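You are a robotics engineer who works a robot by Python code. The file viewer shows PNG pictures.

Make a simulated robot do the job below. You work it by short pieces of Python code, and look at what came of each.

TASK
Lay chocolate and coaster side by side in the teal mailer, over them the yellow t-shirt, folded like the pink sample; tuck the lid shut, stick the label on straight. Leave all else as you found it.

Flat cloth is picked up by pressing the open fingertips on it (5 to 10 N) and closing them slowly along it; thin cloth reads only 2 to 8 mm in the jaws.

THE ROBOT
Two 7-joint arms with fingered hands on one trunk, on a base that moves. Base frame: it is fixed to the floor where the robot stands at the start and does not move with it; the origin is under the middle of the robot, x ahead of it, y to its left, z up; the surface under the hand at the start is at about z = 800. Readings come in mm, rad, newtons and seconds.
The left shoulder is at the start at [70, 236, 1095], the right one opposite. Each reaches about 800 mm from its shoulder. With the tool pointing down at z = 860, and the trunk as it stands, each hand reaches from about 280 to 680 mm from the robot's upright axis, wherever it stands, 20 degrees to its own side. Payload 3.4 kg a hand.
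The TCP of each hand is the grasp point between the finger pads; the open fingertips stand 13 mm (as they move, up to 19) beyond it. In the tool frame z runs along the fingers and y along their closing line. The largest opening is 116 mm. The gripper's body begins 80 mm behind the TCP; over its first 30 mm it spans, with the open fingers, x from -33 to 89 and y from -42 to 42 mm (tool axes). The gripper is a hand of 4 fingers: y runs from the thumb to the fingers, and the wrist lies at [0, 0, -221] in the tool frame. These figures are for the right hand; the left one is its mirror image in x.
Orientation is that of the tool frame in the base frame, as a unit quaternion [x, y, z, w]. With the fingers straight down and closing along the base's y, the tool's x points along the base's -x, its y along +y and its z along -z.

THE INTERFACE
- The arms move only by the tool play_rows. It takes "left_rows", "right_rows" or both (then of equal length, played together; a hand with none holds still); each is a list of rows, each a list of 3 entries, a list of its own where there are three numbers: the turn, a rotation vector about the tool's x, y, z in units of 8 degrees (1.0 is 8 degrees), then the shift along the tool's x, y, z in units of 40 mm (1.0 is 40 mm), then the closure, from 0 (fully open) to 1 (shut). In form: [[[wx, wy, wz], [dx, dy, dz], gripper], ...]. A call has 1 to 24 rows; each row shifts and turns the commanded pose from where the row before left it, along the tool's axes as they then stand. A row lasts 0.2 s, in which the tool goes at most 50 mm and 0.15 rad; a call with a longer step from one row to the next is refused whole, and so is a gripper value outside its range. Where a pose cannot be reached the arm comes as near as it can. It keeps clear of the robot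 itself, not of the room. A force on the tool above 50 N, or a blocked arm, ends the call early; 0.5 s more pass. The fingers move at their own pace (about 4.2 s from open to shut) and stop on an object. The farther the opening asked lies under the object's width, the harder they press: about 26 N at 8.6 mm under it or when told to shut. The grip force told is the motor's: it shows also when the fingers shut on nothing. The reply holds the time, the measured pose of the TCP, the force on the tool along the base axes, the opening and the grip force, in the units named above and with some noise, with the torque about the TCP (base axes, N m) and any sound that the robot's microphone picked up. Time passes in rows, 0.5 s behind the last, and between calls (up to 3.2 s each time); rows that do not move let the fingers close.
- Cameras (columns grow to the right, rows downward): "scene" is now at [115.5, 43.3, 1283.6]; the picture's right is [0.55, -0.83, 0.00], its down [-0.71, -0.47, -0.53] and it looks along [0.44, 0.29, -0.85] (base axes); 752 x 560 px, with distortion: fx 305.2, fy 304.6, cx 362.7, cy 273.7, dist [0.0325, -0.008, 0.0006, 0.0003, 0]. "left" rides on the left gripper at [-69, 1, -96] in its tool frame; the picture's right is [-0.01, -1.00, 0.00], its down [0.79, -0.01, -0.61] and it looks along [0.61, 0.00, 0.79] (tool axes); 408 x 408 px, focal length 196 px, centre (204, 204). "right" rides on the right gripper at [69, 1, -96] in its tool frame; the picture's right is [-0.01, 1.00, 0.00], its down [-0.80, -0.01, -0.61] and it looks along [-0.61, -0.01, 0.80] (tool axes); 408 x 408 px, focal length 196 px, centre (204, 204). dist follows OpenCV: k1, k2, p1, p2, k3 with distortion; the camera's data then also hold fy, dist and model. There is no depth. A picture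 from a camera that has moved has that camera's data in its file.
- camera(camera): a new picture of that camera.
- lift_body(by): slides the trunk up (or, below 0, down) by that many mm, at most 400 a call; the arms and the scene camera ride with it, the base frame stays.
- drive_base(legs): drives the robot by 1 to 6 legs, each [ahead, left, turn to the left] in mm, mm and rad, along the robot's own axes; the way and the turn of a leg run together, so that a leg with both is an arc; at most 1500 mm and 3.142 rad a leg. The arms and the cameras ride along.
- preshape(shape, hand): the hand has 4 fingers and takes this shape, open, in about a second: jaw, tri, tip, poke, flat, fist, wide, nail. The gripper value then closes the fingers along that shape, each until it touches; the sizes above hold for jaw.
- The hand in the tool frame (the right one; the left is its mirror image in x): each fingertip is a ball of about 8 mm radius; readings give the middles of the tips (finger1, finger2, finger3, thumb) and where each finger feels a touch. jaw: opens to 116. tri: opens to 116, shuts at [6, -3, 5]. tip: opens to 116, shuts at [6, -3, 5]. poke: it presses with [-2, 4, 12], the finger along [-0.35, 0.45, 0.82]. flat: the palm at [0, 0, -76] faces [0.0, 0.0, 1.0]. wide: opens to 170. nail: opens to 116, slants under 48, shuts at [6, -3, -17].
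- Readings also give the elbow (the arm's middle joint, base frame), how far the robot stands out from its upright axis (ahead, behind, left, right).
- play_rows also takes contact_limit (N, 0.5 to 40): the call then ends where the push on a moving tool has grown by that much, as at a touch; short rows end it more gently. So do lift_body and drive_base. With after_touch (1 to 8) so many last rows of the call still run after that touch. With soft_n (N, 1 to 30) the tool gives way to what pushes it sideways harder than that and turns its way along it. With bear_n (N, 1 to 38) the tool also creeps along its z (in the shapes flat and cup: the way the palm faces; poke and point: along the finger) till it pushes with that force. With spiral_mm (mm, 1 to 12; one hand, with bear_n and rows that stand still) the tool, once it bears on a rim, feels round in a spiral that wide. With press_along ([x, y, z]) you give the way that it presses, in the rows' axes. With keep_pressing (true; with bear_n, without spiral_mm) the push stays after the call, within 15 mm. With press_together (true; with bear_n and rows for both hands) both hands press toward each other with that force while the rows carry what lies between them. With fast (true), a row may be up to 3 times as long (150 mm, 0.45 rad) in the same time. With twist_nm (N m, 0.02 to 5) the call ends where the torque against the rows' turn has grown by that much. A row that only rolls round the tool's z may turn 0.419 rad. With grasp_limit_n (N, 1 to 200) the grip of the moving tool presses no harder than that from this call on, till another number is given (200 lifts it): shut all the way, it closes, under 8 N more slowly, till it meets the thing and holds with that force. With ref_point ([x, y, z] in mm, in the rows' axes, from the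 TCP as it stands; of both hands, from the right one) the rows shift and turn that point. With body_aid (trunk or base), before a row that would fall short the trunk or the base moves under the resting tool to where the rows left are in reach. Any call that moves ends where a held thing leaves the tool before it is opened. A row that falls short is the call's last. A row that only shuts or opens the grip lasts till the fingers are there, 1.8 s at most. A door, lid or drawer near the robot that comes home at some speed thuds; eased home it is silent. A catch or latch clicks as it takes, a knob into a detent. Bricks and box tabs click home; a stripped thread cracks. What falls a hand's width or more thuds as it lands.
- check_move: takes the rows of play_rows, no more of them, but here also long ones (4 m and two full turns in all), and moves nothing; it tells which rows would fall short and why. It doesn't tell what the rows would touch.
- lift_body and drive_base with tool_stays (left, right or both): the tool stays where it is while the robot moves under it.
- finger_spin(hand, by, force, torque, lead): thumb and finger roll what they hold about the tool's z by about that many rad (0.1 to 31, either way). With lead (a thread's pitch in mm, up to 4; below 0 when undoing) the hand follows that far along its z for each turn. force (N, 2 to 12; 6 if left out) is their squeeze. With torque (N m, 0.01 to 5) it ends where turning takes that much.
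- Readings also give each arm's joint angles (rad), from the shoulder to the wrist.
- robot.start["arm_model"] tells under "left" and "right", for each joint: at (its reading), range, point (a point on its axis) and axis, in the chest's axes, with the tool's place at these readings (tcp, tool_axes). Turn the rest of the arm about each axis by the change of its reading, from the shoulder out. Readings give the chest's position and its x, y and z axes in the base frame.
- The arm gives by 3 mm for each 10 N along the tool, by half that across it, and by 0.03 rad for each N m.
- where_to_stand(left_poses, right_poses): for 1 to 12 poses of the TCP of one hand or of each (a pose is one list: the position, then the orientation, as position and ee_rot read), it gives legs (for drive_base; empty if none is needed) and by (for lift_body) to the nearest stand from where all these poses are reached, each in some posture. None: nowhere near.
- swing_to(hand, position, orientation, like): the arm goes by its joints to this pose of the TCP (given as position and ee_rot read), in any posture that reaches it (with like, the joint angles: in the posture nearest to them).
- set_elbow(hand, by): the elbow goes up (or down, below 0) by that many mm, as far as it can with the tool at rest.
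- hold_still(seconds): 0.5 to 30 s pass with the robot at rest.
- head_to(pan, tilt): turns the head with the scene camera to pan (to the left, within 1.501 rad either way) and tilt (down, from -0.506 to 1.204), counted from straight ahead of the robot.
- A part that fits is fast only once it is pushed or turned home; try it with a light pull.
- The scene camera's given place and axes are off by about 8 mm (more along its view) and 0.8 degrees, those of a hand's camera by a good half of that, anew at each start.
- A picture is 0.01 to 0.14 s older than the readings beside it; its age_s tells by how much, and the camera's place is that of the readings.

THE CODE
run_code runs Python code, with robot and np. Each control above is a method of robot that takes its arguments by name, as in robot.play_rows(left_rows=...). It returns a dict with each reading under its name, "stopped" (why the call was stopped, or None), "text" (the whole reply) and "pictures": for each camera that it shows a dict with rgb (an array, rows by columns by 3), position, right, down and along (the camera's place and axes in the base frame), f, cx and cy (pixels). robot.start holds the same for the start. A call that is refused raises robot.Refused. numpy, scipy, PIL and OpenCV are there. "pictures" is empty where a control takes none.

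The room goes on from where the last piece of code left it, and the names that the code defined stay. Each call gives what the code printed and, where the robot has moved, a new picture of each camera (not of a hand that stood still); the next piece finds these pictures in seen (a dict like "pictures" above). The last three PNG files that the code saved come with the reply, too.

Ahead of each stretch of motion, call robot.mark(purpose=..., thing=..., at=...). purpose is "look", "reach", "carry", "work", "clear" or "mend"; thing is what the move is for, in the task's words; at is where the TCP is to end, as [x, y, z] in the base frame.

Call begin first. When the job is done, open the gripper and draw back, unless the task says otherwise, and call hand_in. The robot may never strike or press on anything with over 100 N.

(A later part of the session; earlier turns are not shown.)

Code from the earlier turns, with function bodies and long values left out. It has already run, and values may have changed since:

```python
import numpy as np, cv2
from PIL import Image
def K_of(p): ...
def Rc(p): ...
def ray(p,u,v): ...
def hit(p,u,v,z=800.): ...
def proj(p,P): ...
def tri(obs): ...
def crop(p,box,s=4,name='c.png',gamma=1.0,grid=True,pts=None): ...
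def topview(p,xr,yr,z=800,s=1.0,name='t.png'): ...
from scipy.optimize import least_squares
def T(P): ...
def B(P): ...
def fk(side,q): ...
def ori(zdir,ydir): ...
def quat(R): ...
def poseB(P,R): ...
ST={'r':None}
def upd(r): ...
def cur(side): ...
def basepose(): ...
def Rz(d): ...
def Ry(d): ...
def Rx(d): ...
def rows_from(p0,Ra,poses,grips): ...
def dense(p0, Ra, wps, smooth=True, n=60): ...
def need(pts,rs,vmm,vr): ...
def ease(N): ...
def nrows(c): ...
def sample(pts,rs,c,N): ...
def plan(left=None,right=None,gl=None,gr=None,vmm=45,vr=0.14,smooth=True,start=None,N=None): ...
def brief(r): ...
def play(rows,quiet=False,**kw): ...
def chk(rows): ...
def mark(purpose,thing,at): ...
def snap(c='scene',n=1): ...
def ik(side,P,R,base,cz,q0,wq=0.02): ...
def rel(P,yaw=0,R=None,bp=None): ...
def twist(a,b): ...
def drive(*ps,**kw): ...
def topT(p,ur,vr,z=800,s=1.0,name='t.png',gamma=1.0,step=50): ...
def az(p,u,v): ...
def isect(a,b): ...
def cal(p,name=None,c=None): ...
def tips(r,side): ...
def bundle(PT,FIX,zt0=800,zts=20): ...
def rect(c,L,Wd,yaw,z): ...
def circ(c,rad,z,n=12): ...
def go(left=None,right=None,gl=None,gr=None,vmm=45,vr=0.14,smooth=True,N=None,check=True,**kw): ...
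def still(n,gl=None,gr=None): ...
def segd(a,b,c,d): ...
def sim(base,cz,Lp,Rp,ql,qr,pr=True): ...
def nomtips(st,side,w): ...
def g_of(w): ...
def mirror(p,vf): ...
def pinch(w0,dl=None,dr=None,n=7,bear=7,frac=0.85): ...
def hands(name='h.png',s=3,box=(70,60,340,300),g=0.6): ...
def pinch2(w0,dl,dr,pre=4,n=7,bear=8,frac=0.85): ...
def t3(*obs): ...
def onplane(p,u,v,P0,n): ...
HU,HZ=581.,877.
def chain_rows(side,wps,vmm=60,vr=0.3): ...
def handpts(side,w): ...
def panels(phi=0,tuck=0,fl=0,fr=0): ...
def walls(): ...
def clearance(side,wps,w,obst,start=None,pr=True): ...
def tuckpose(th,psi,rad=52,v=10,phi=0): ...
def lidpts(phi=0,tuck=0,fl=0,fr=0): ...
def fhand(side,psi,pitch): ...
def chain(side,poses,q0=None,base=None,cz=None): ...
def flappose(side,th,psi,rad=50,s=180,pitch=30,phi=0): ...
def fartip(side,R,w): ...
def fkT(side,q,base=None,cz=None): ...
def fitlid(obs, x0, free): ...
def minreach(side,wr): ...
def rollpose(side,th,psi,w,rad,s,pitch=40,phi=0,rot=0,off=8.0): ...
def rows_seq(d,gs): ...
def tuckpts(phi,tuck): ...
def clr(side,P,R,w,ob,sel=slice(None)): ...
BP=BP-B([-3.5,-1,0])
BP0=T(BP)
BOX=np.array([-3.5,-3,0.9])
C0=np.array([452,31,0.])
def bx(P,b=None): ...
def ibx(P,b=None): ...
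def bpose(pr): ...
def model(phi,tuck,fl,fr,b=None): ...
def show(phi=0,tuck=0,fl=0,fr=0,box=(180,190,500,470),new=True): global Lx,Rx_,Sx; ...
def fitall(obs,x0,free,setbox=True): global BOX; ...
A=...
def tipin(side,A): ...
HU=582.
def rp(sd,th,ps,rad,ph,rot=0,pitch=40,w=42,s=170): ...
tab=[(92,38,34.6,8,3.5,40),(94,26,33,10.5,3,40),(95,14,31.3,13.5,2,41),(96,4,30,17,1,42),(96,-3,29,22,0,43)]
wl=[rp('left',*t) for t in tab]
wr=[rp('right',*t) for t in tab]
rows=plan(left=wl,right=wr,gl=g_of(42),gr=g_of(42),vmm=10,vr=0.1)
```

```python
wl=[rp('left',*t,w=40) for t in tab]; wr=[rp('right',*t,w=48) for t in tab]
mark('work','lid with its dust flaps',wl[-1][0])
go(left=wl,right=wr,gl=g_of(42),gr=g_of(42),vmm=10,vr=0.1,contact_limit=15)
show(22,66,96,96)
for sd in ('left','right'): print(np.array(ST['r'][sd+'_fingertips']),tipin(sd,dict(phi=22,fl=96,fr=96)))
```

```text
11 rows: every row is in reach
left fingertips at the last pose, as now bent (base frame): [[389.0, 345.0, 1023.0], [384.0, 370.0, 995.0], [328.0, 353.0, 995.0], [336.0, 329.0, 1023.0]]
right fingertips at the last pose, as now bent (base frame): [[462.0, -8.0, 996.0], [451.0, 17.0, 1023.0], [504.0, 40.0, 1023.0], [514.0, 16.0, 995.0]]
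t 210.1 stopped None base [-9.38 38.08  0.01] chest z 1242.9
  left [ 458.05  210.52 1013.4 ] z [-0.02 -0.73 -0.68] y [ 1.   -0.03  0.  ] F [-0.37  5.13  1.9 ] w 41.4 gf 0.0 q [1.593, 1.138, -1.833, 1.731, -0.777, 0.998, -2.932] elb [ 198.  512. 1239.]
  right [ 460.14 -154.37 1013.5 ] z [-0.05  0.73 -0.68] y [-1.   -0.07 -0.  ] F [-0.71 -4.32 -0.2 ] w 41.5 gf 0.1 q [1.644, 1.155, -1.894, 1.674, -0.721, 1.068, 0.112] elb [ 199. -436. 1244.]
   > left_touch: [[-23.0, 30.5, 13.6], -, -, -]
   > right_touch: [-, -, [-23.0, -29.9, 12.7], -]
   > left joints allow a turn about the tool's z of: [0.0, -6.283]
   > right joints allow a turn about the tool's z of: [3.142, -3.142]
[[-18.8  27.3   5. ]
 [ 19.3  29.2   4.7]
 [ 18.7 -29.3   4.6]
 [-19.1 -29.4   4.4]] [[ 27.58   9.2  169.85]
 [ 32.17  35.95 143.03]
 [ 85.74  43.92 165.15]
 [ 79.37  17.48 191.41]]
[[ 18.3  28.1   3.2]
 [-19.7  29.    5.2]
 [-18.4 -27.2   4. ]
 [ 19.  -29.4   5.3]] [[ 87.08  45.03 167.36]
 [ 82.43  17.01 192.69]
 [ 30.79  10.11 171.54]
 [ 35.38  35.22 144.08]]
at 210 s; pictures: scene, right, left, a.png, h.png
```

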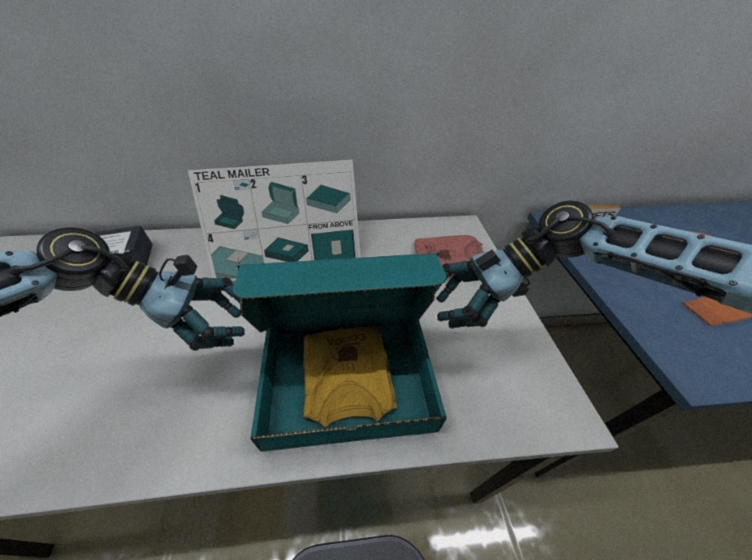

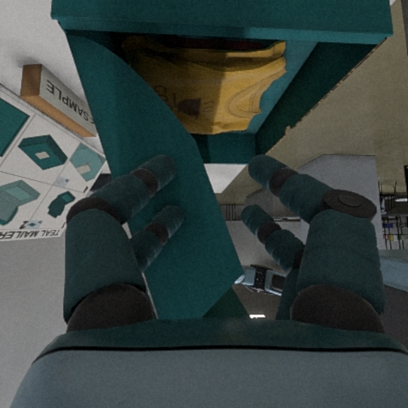

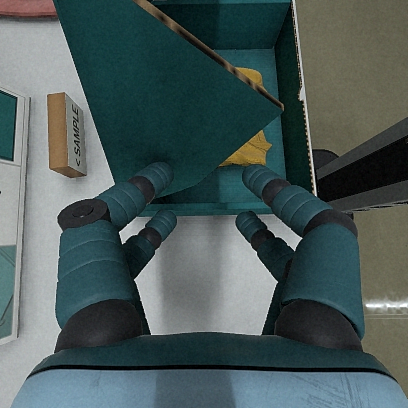

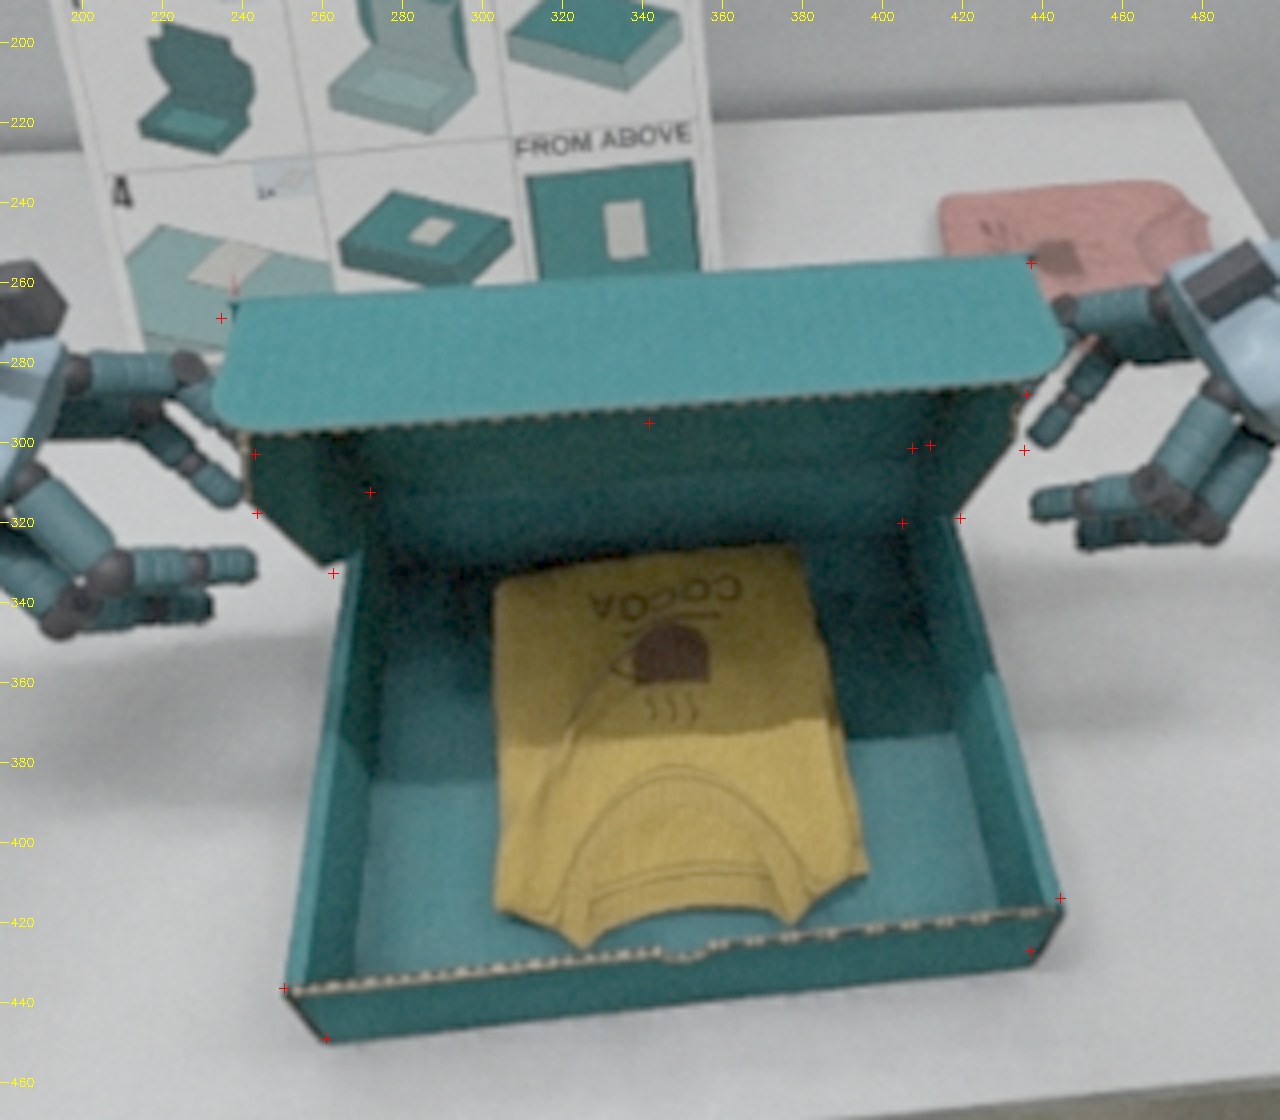

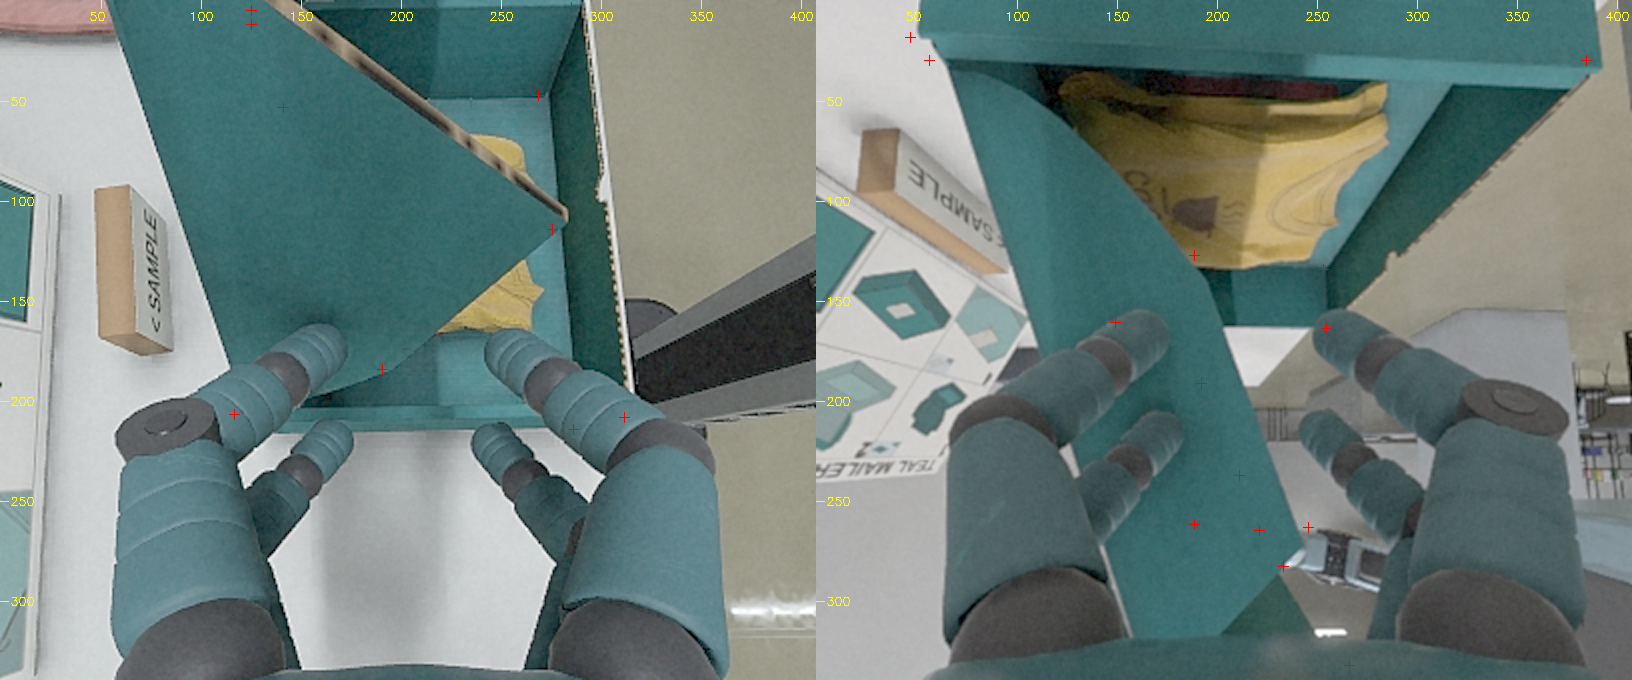

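```python
HU=583.
A=fitall([(Sx,11,250.7,438),(Sx,12,261,450),(Sx,13,445.5,417.5),(Sx,14,437.7,430.5),(Sx,0,237,265),(Sx,1,438.5,253.5),(Sx,8,240.7,313.5),(Sx,10,433.3,298.5),(Sx,5,341,291.3),(Sx,7,259.5,331),(Lx,8,282.5,109),(Rx_,10,243.5,275),(Rx_,9,194,137),(Rx_,3,62,27),(Rx_,13,392,34),(Rx_,15,51,18)],dict(phi=19,tuck=66,fl=92,fr=96),['phi','tuck','fl','fr'])
show(**A,new=False)
for sd in ('left','right'): print(tipin(sd,A))
```

```text
box [-9.1 -4.1  0.5] {'phi': 19.9, 'tuck': 67.4, 'fl': 92.9, 'fr': 100.2} [-0.5  1.4 -0.   1.6  0.3  0.5  0.3  0.5 -1.3  0.  -0.5 -1.1  0.7  1.   0.1  0.8  1.2 -0.1  1.4  1.3 -3.5  1.6 -0.6 -2.3 -1.  -1.1 -0.   0.4  0.2
 -1.7  1.4 -0.8]
[[ 30.95   9.07 167.58]
 [ 36.15  35.51 140.57]
 [ 90.86  40.28 160.73]
 [ 83.88  14.25 187.24]]
[[ 84.39  50.53 162.03]
 [ 82.85  22.46 187.68]
 [ 31.21  11.34 168.42]
 [ 32.83  36.49 140.67]]
at 210 s; pictures: a.png, h.png
```

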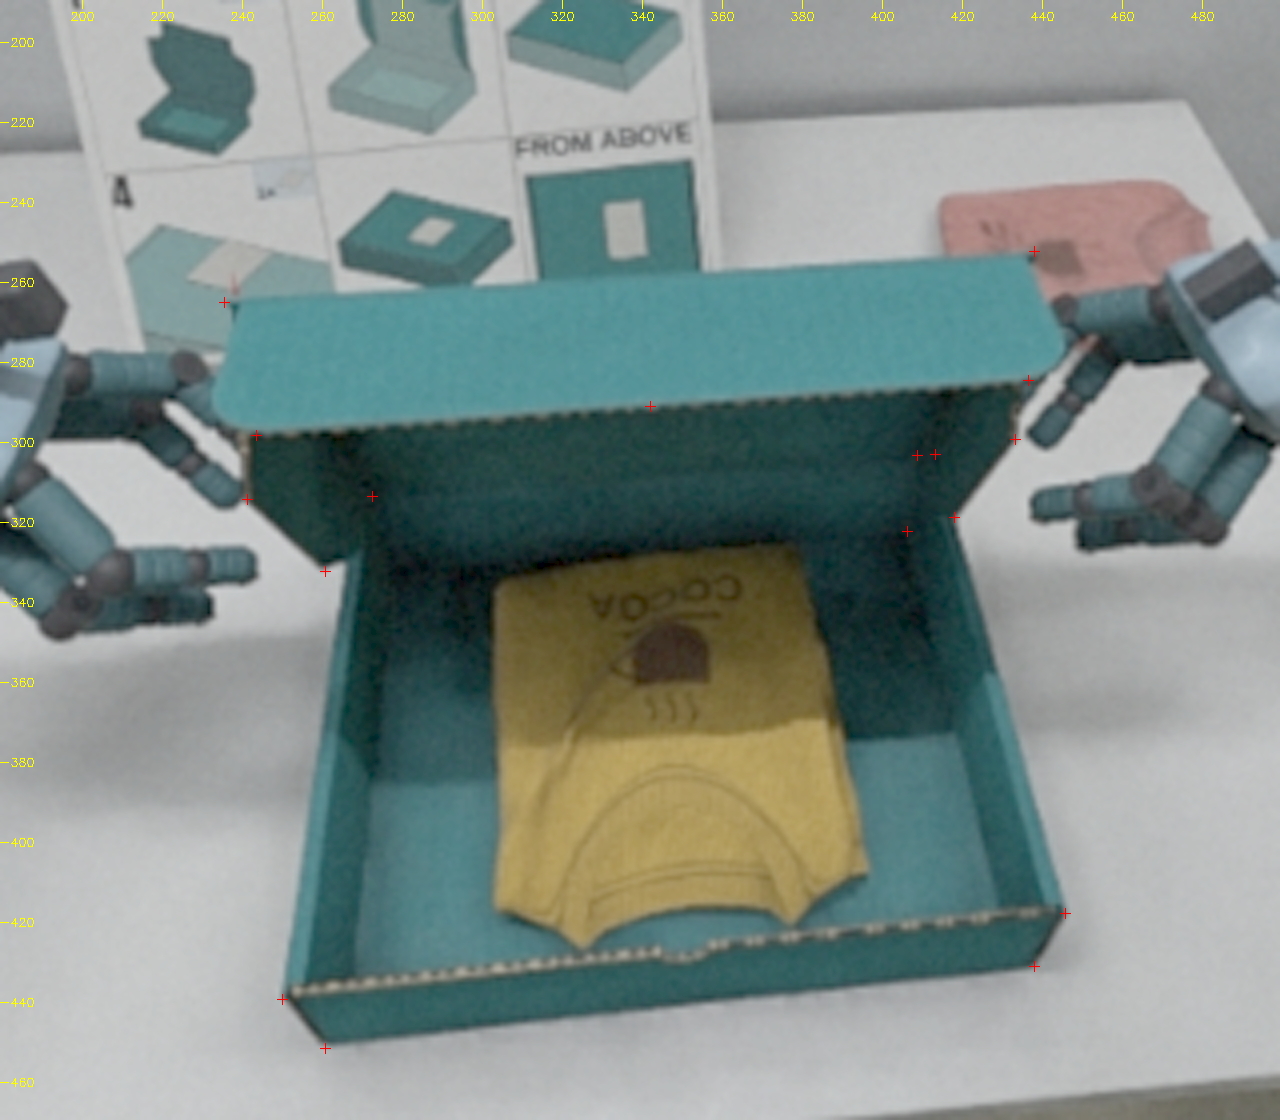

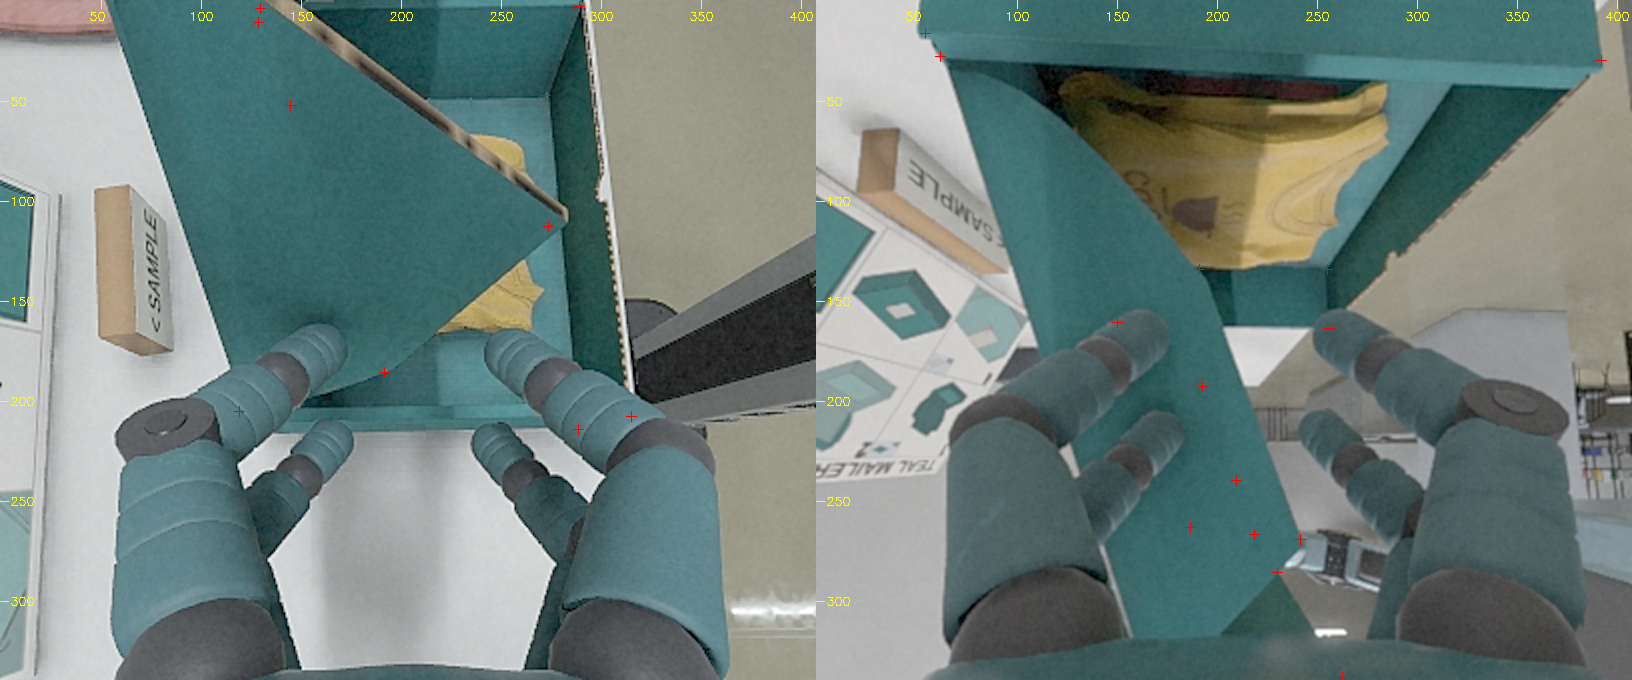

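```python
def arcposes(sd,dphis,dpitch,dv=0,drad=0):
    p0,Ra=cur(sd); k=0 if sd=='left' else 2; tt=np.array(ST['r'][sd+'_fingertips'][k]); tip=ibx(p0+Ra@tt); m=1 if sd=='left' else -1
    H=np.array([HU-1,tip[1],HZ]); r=tip-H; out=[]
    for dp in dphis:
        f=dp/dphis[-1]; g=min(1,2.5*f)
        P=bx(H+Ry(-dp)@r*(1+drad*g/np.linalg.norm(r))+[0,dv*g,0]); R=Rx(m*dpitch*f)@Ra
        out.append((P-R@tt,R))
    return out
dph=np.linspace(0,46,9)[1:]
wl=arcposes('left',dph,7,-1.5,-1.5); wr=arcposes('right',dph,3,-0.8,-1.5)
print(wl[-1][1][:,2],wr[-1][1][:,2])
chain('left',wl[1::2]); chain('right',wr[1::2])
wa=bx(walls())
print(clr('left',*wl[-1],42,wa),clr('right',*wr[-1],42,wa))
rows=plan(left=wl,right=wr,gl=g_of(42),gr=g_of(42),vmm=10,vr=0.1); c=chk(rows)
if 'every row is in reach' in c['text']:
    mark('work','lid with its dust flaps',wl[-1][0])
    play(rows,contact_limit=8)
    show(66,67,95,98)
```

```text
[-0.02 -0.64 -0.77] [-0.05  0.69 -0.72]
left [431. 210. 993.] [ 1.57  1.18 -1.87  1.81 -0.84  0.94 -2.91] 0.0 0.0 elb [ 184.  516. 1236.]
left [409. 209. 968.] [ 1.55  1.22 -1.91  1.89 -0.91  0.88 -2.89] 0.0 0.0 elb [ 175.  521. 1232.]
left [391. 209. 940.] [ 1.52  1.23 -1.96  1.93 -0.98  0.81 -2.88] 0.0 0.0 elb [ 171.  522. 1227.]
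left [380. 209. 908.] [ 1.47  1.21 -2.    1.93 -1.04  0.74 -2.88] 0.0 0.0 elb [ 174.  520. 1220.]
right [ 433. -155.  993.] [ 1.62  1.2  -1.93  1.76 -0.76  1.01  0.11] 0.0 0.0 elb [ 185. -444. 1239.]
right [ 411. -156.  967.] [ 1.58  1.25 -1.96  1.83 -0.81  0.95  0.1 ] 0.0 0.0 elb [ 174. -449. 1233.]
right [ 394. -156.  938.] [ 1.53  1.26 -2.    1.86 -0.84  0.88  0.07] 0.0 0.0 elb [ 169. -451. 1227.]
right [ 383. -156.  906.] [ 1.47  1.25 -2.03  1.85 -0.85  0.81  0.02] 0.0 0.0 elb [ 172. -449. 1219.]
(20, 0) (15, 8)
16 rows: every row is in reach
left fingertips at the last pose, as now bent (base frame): [[318.0, 317.0, 915.0], [310.0, 346.0, 891.0], [255.0, 328.0, 891.0], [263.0, 301.0, 916.0]]
right fingertips at the last pose, as now bent (base frame): [[390.0, -37.0, 889.0], [378.0, -12.0, 915.0], [430.0, 11.0, 915.0], [442.0, -13.0, 888.0]]
t 216.9 stopped None base [-9.38 38.08  0.01] chest z 1243.5
  left [379.89 208.55 907.1 ] z [-0.03 -0.64 -0.77] y [ 1.   -0.04 -0.01] F [-1.02 -0.16  0.3 ] w 41.6 gf 0.1 q [1.47, 1.215, -1.995, 1.948, -1.045, 0.749, -2.875] elb [ 177.  522. 1220.]
  right [ 381.4  -154.42  905.2 ] z [-0.06  0.69 -0.72] y [-1.   -0.08  0.  ] F [-0.79 -0.14 -0.2 ] w 41.5 gf 0.1 q [1.44, 1.264, -1.991, 1.868, -0.873, 0.81, 0.026] elb [ 169. -450. 1218.]
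   > left joints allow a turn about the tool's z of: [0.175, -6.109]
   > right joints allow a turn about the tool's z of: [3.142, -3.142]
at 217 s; pictures: scene, right, left, a.png, h.png
```

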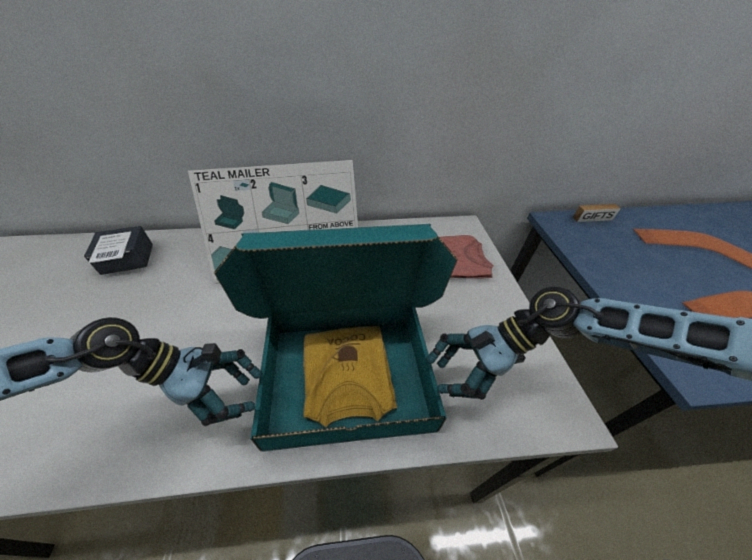

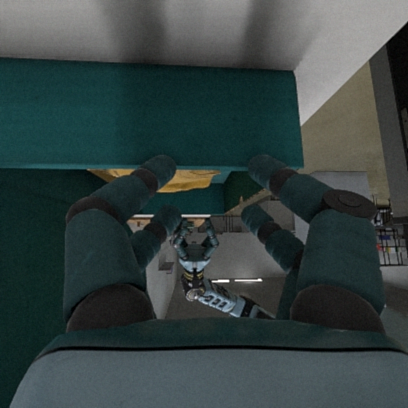

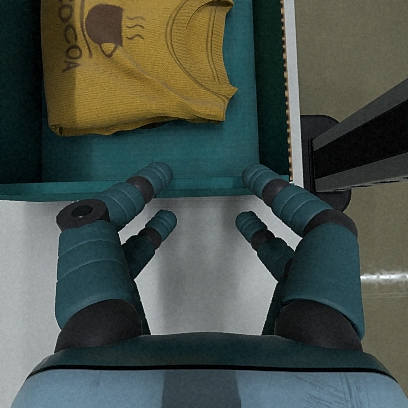

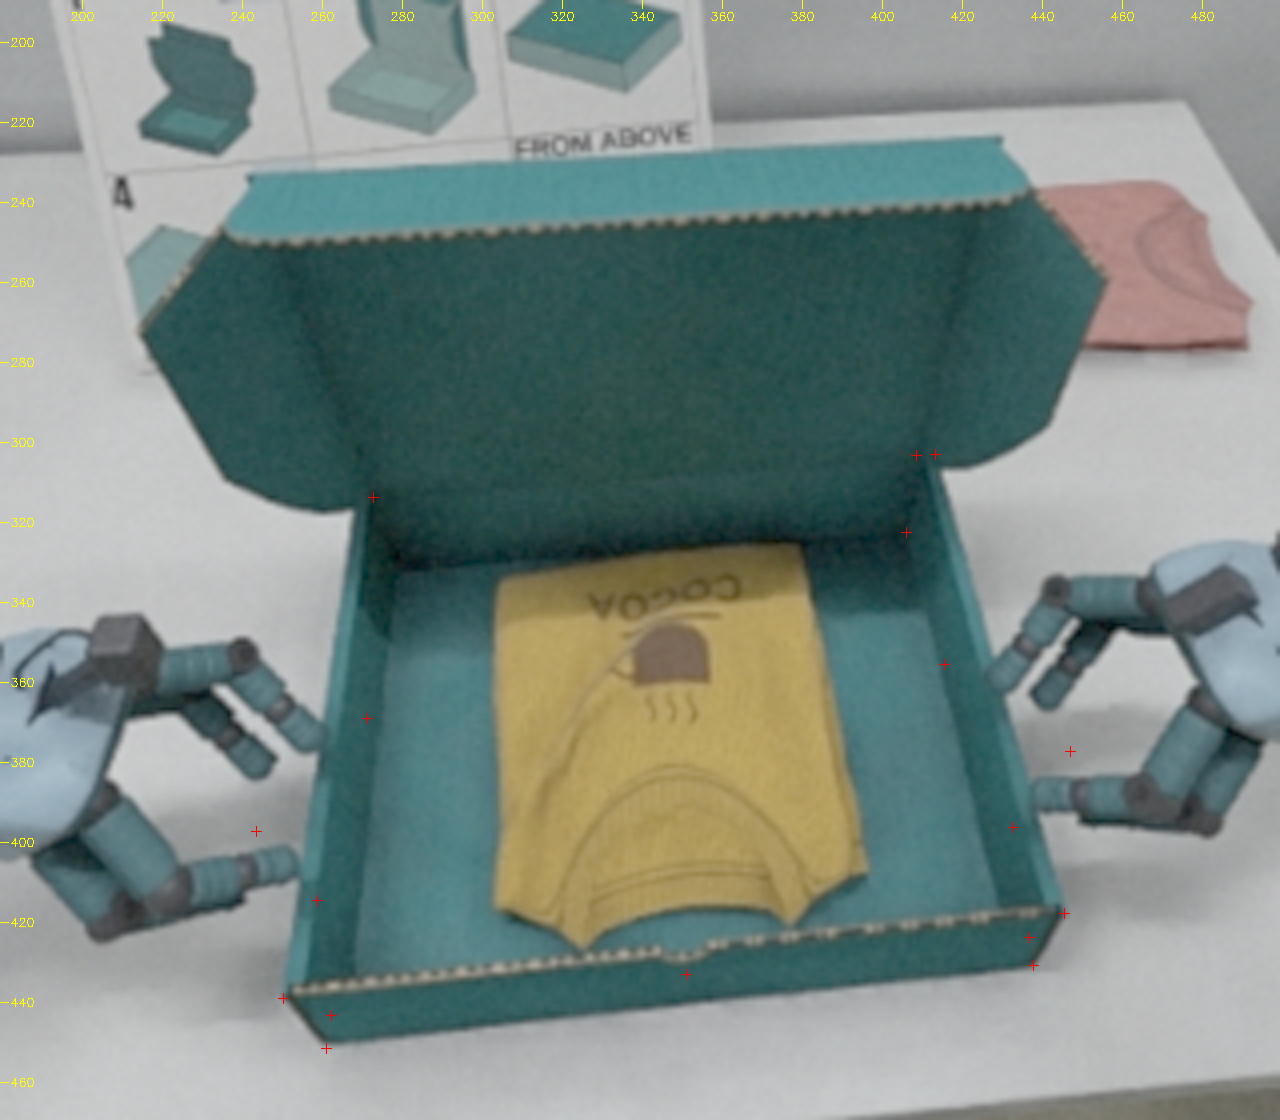

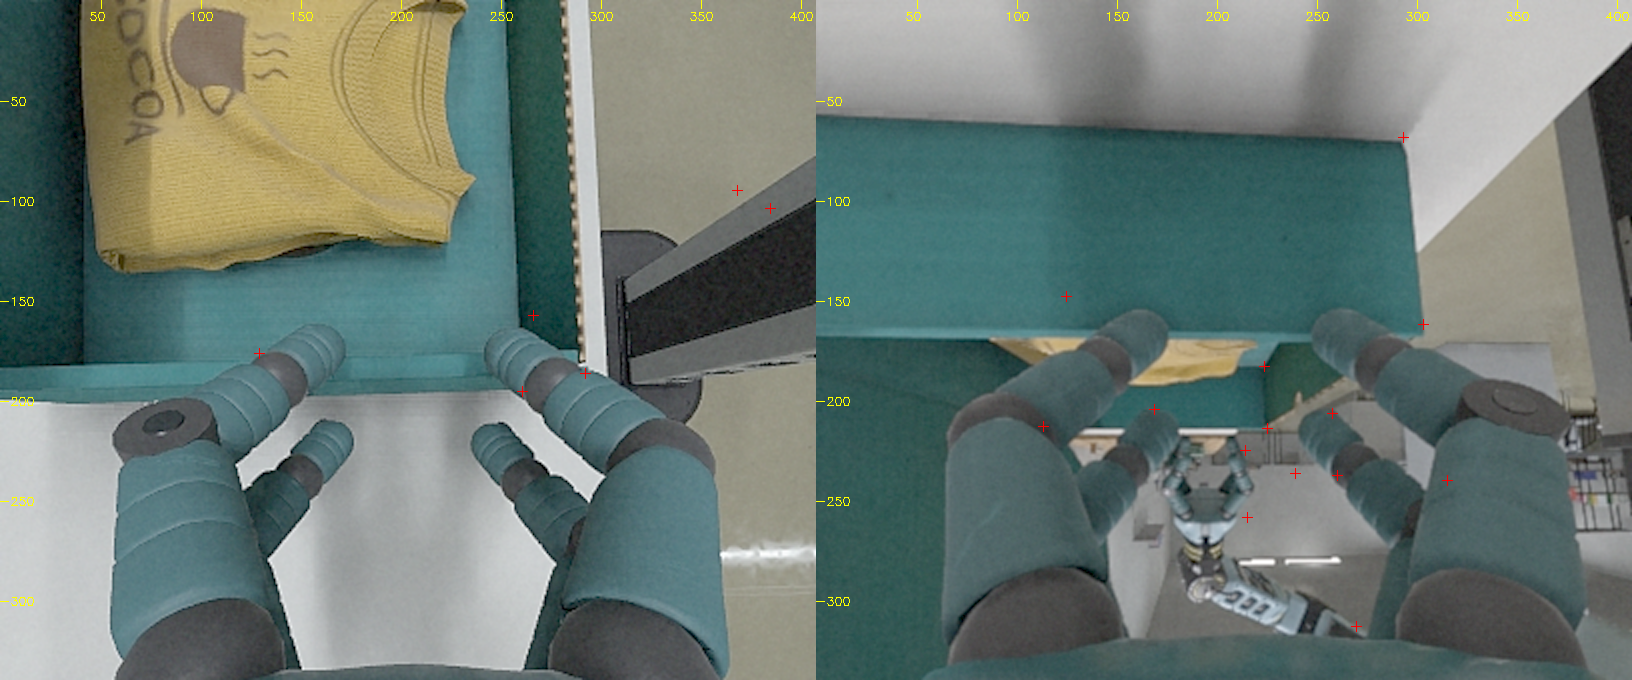

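```python
A=fitall([(Sx,11,250.7,438),(Sx,12,261,450),(Sx,13,445.5,417.5),(Sx,14,437.7,430.5),(Sx,0,241,233.5),(Sx,1,430,223.3),(Sx,8,214.5,272),(Sx,10,456,259.5),(Sx,5,338,244.7),(Sx,7,235.5,309),(Sx,9,442,295.5)],dict(phi=6,tuck=66,fl=50,fr=50),['phi','tuck','fl','fr'])
show(**A,new=False)
crop(Sx,(230,290,290,335),16,'b.png',0.45)
```

```text
box [-7.3 -4.3  0.2] {'phi': 6.2, 'tuck': 66.8, 'fl': 51.3, 'fr': 55.4} [-0.4 -0.4  0.1 -0.  -0.2 -0.2 -0.1 -0.1 -0.1 -0.8  0.1 -0.3 -1.   0.2  0.8 -0.7  1.1 -0.1  0.3  1.  -0.6  1.1]
at 217 s; pictures: a.png, h.png, b.png
```

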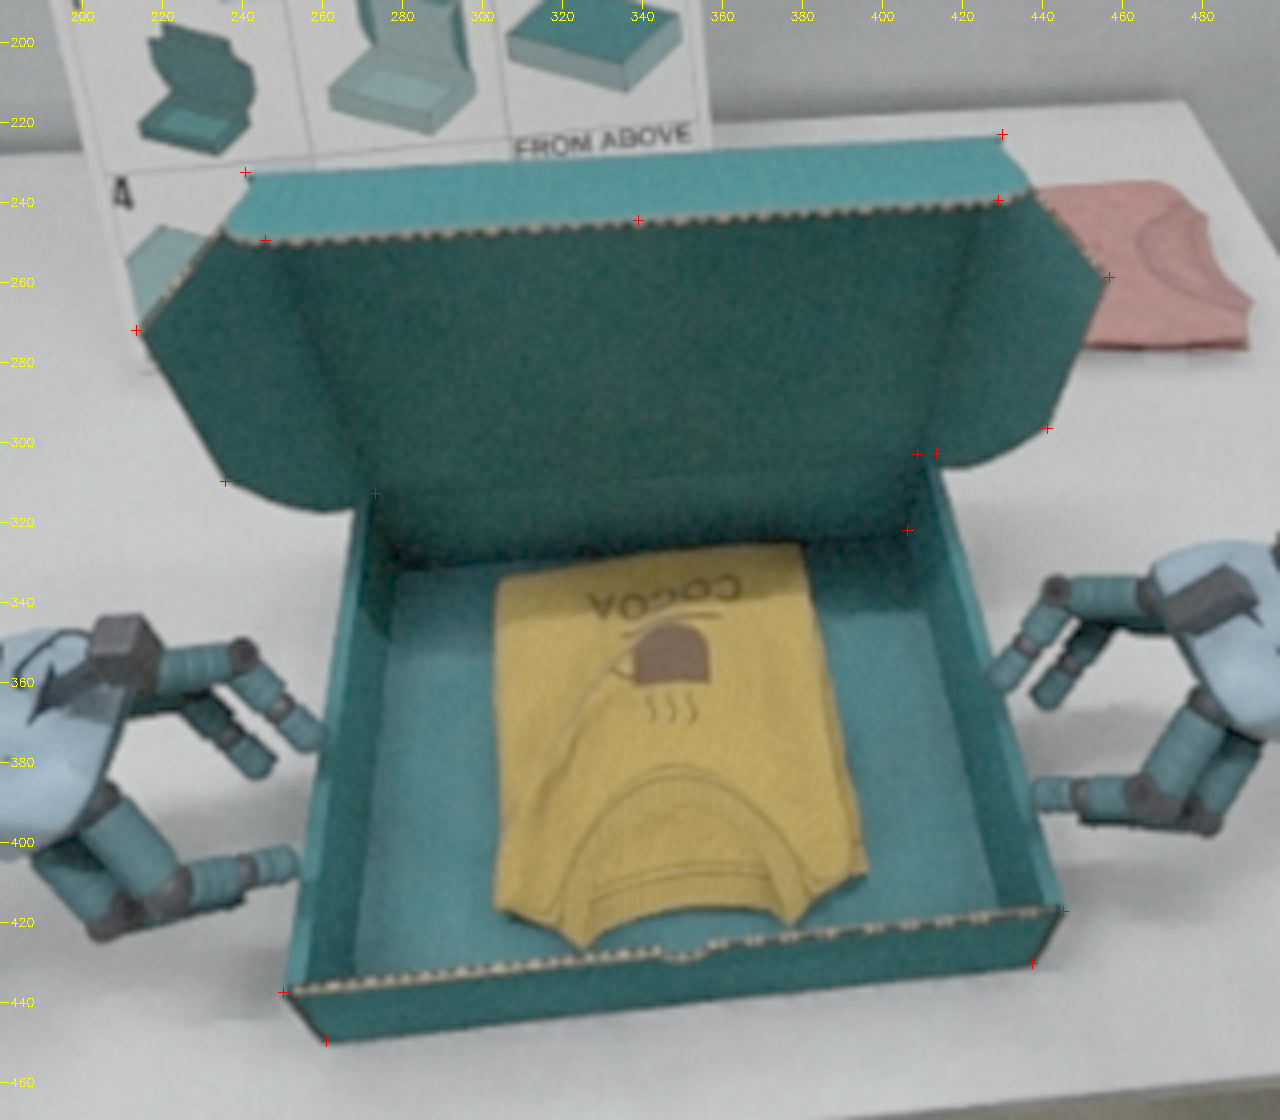

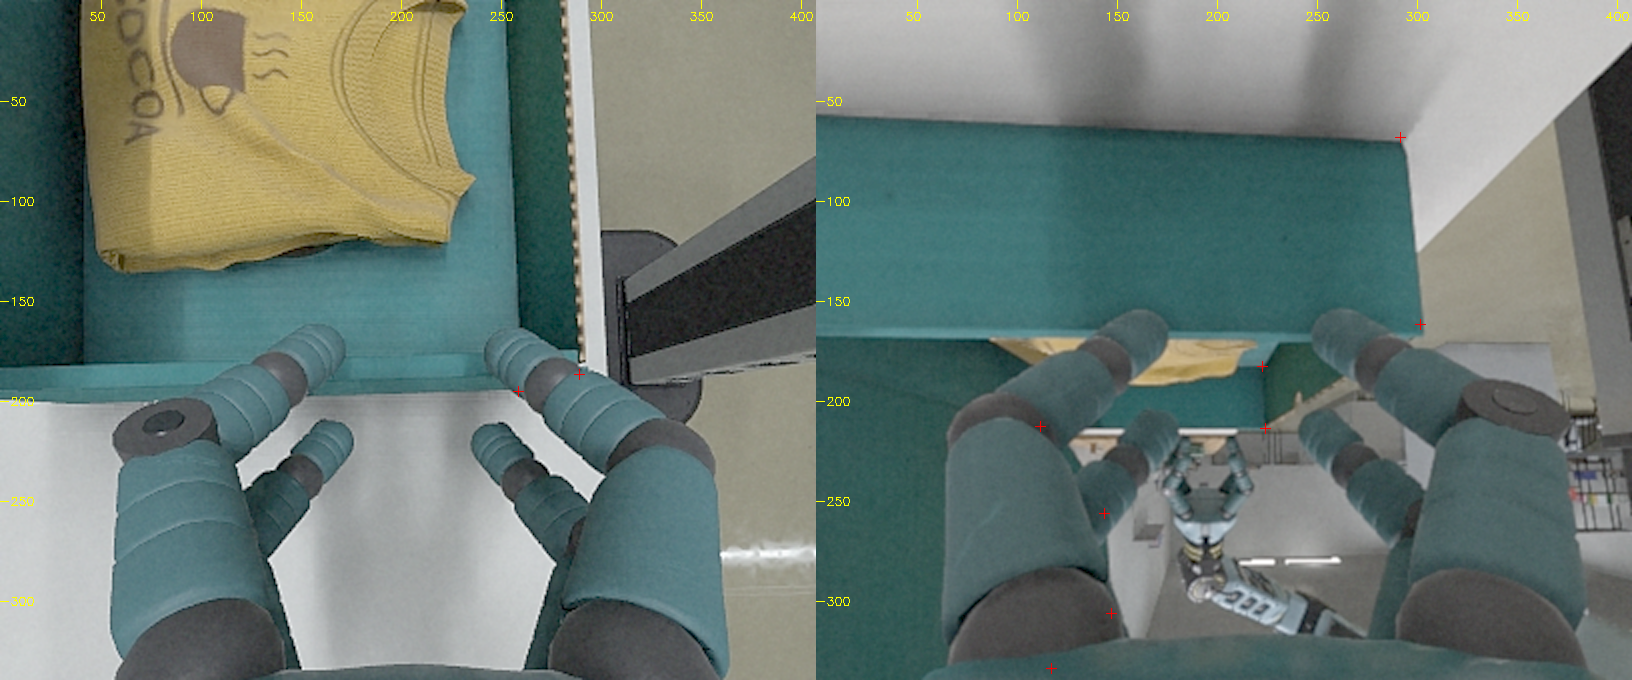

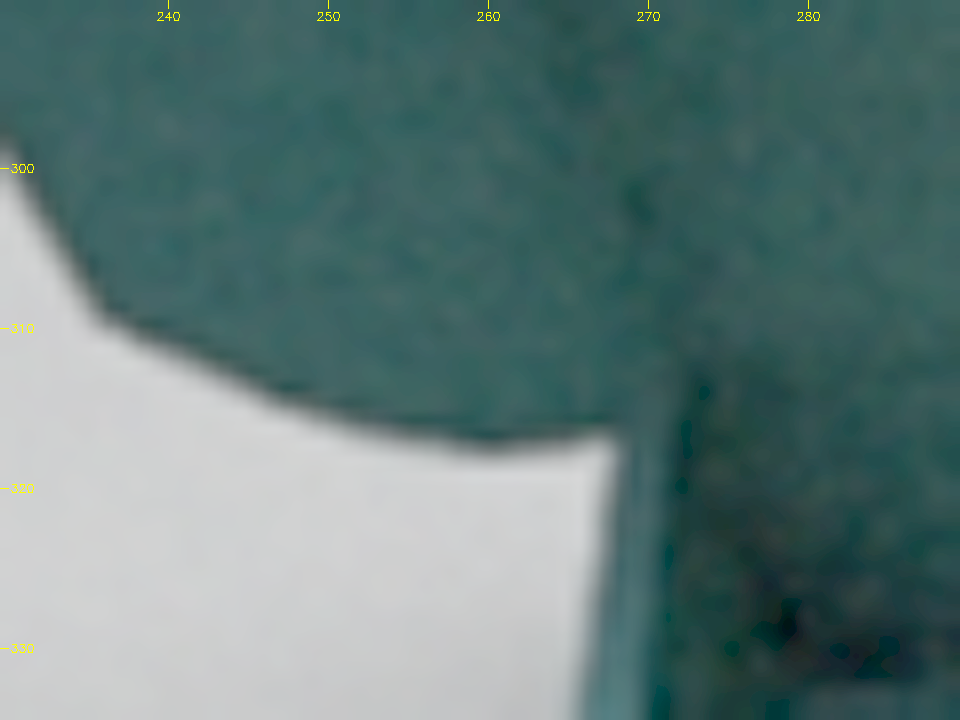

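```python
def cpose(side,th,rad,phi,w=50,psi=-8,pitch=50,s=195,rot=None,off=9.0):
    m=1 if side=='left' else -1; vc=189.5 if m==1 else -127.5; t=np.radians(th); rot=phi if rot is None else rot
    ew=np.array([-np.sin(t),m*np.cos(t),0]); n=np.array([np.cos(t),m*np.sin(t),0])
    C=Ry(-phi)@(rad*ew+off*n+[0,0,s])+[HU-1,vc,HZ]; R=Ry(-rot)@fhand(side,psi,pitch)
    return bpose((C-R@np.array([-19,-m*(w/2+8),5.]),R))
def lidfr(side,P,R,w,phi):
    m=1 if side=='left' else -1; vc=189.5 if m==1 else -127.5
    tp=np.array([[x,m*y*(w/2+8),5] for x in (-19,19) for y in (1,-1)])
    return ((ibx(tp@R.T+P)-[HU-1,vc,HZ])@Ry(-phi)*[1,m,1]).round(1)
for pitch in (45,52):
  for sd in ('left','right'):
    seq=[cpose(sd,30,60,6.2,pitch=pitch),cpose(sd,52,57,6.2,pitch=pitch),cpose(sd,80,53,9,pitch=pitch),cpose(sd,106,50,13,pitch=pitch),cpose(sd,106,54,35,pitch=pitch),cpose(sd,106,54,66,pitch=pitch)]
    chain(sd,seq)
    print(lidfr(sd,*seq[3],50,13))
    print([clr(sd,*p,50,bx(walls())) for p in seq[-2:]],[clr(sd,*p,50,bx(panels(ph,67,106,106)),slice(32,None)) for p,ph in zip(seq[-3:],(13,35,66))])
```

```text
left [ 567.  254. 1062.] [ 1.02  0.59 -0.52  1.08 -1.57  1.74 -2.98] 4.6 2.0 elb [ 269.  415. 1144.]
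left [ 549.  240. 1061.] [ 0.97  0.6  -0.51  1.17 -1.55  1.73 -2.96] 0.0 0.0 elb [ 262.  418. 1134.]
left [ 530.  216. 1057.] [ 0.86  0.64 -0.48  1.39 -1.54  1.66 -2.88] 0.0 0.0 elb [ 244.  428. 1116.]
left [ 517.  193. 1054.] [ 0.78  0.66 -0.47  1.54 -1.57  1.57 -2.84] 0.0 0.0 elb [ 231.  432. 1103.]
left [ 452.  191. 1018.] [ 0.31  1.06 -0.42  2.08 -1.58  0.98 -2.98] 0.1 0.0 elb [ 124.  507. 1116.]
left [397. 191. 935.] [-0.09  1.33 -0.69  2.2  -2.22 -0.04 -2.98] 0.0 0.0 elb [  69.  534. 1160.]
[[ 14.8 -14.3 195. ]
 [-50.5  -5.1 195. ]
 [ 18.6  12.3 168.1]
 [-46.8  21.5 168.1]]
[(99, 8), (15, 8)] [(35, 7), (34, 7), (34, 7)]
right [ 568. -200. 1062.] [ 1.63  0.8  -1.78  0.97 -0.66  1.4  -0.14] 0.0 0.0 elb [ 271. -375. 1250.]
right [ 551. -186. 1061.] [ 1.65  0.87 -1.79  1.14 -0.68  1.33 -0.08] 0.0 0.0 elb [ 258. -390. 1253.]
right [ 531. -162. 1057.] [ 1.67  0.96 -1.8   1.36 -0.72  1.19 -0.02] 0.0 0.0 elb [ 240. -407. 1254.]
right [ 519. -139. 1054.] [ 1.67  1.01 -1.81  1.53 -0.78  1.05  0.02] 0.0 0.0 elb [ 229. -416. 1254.]
right [ 453. -138. 1018.] [ 1.6   1.38 -1.88  2.06 -1.07  0.58 -0.09] 0.0 0.0 elb [ 141. -462. 1237.]
right [ 398. -138.  935.] [ 1.35  1.46 -2.21  2.18 -1.88 -0.27 -0.04] 0.0 0.0 elb [ 110. -468. 1215.]
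[[ 14.8 -14.3 195. ]
 [-50.5  -5.1 195. ]
 [ 18.6  12.3 168.1]
 [-46.8  21.5 168.1]]
[(99, 0), (14, 0)] [(43, 0), (41, 0), (41, 0)]
left [ 566.  255. 1065.] [ 1.16  0.67 -0.79  1.09 -1.46  1.66 -2.98] 0.0 0.0 elb [ 271.  429. 1172.]
left [ 549.  241. 1063.] [ 1.1   0.72 -0.78  1.24 -1.45  1.63 -2.9 ] 0.0 0.0 elb [ 260.  439. 1163.]
left [ 529.  217. 1060.] [ 1.02  0.78 -0.77  1.45 -1.46  1.54 -2.81] 0.0 0.0 elb [ 244.  452. 1153.]
left [ 517.  194. 1056.] [ 0.96  0.81 -0.76  1.6  -1.5   1.44 -2.76] 0.0 0.0 elb [ 233.  458. 1145.]
left [ 451.  192. 1019.] [ 0.6   1.23 -0.75  2.17 -1.67  0.84 -2.77] 0.0 0.0 elb [ 134.  525. 1165.]
left [395. 192. 936.] [-0.5   1.05 -0.23  2.28 -2.44  0.21 -2.98] 0.0 0.0 elb [  11.  506. 1106.]
[[ 14.8 -14.3 195. ]
 [-50.5  -5.1 195. ]
 [ 19.   15.3 171.6]
 [-46.4  24.5 171.6]]
[(103, 8), (17, 8)] [(30, 7), (29, 7), (29, 7)]
right [ 568. -201. 1065.] [ 1.71  0.81 -1.83  1.06 -0.76  1.36 -0.05] 0.0 0.0 elb [ 268. -378. 1264.]
right [ 551. -187. 1063.] [ 1.73  0.88 -1.84  1.21 -0.78  1.29  0.01] 0.0 0.0 elb [ 256. -390. 1266.]
right [ 531. -163. 1060.] [ 1.75  0.96 -1.86  1.43 -0.83  1.17  0.09] 0.0 0.0 elb [ 240. -406. 1267.]
right [ 518. -140. 1056.] [ 1.76  1.   -1.87  1.59 -0.9   1.04  0.16] 0.0 0.0 elb [ 230. -414. 1268.]
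right [ 452. -139. 1019.] [ 1.71  1.38 -1.95  2.15 -1.39  0.58  0.24] 0.0 0.0 elb [ 139. -463. 1243.]
right [ 396. -139.  936.] [ 1.38  1.46 -2.27  2.27 -1.25 -0.35 -0.68] 0.0 0.0 elb [ 108. -469. 1215.]
[[ 14.8 -14.3 195. ]
 [-50.5  -5.1 195. ]
 [ 19.   15.3 171.6]
 [-46.4  24.5 171.6]]
[(102, 0), (17, 0)] [(36, 0), (35, 0), (35, 0)]
at 217 s; pictures: none, as the robot has not moved
```

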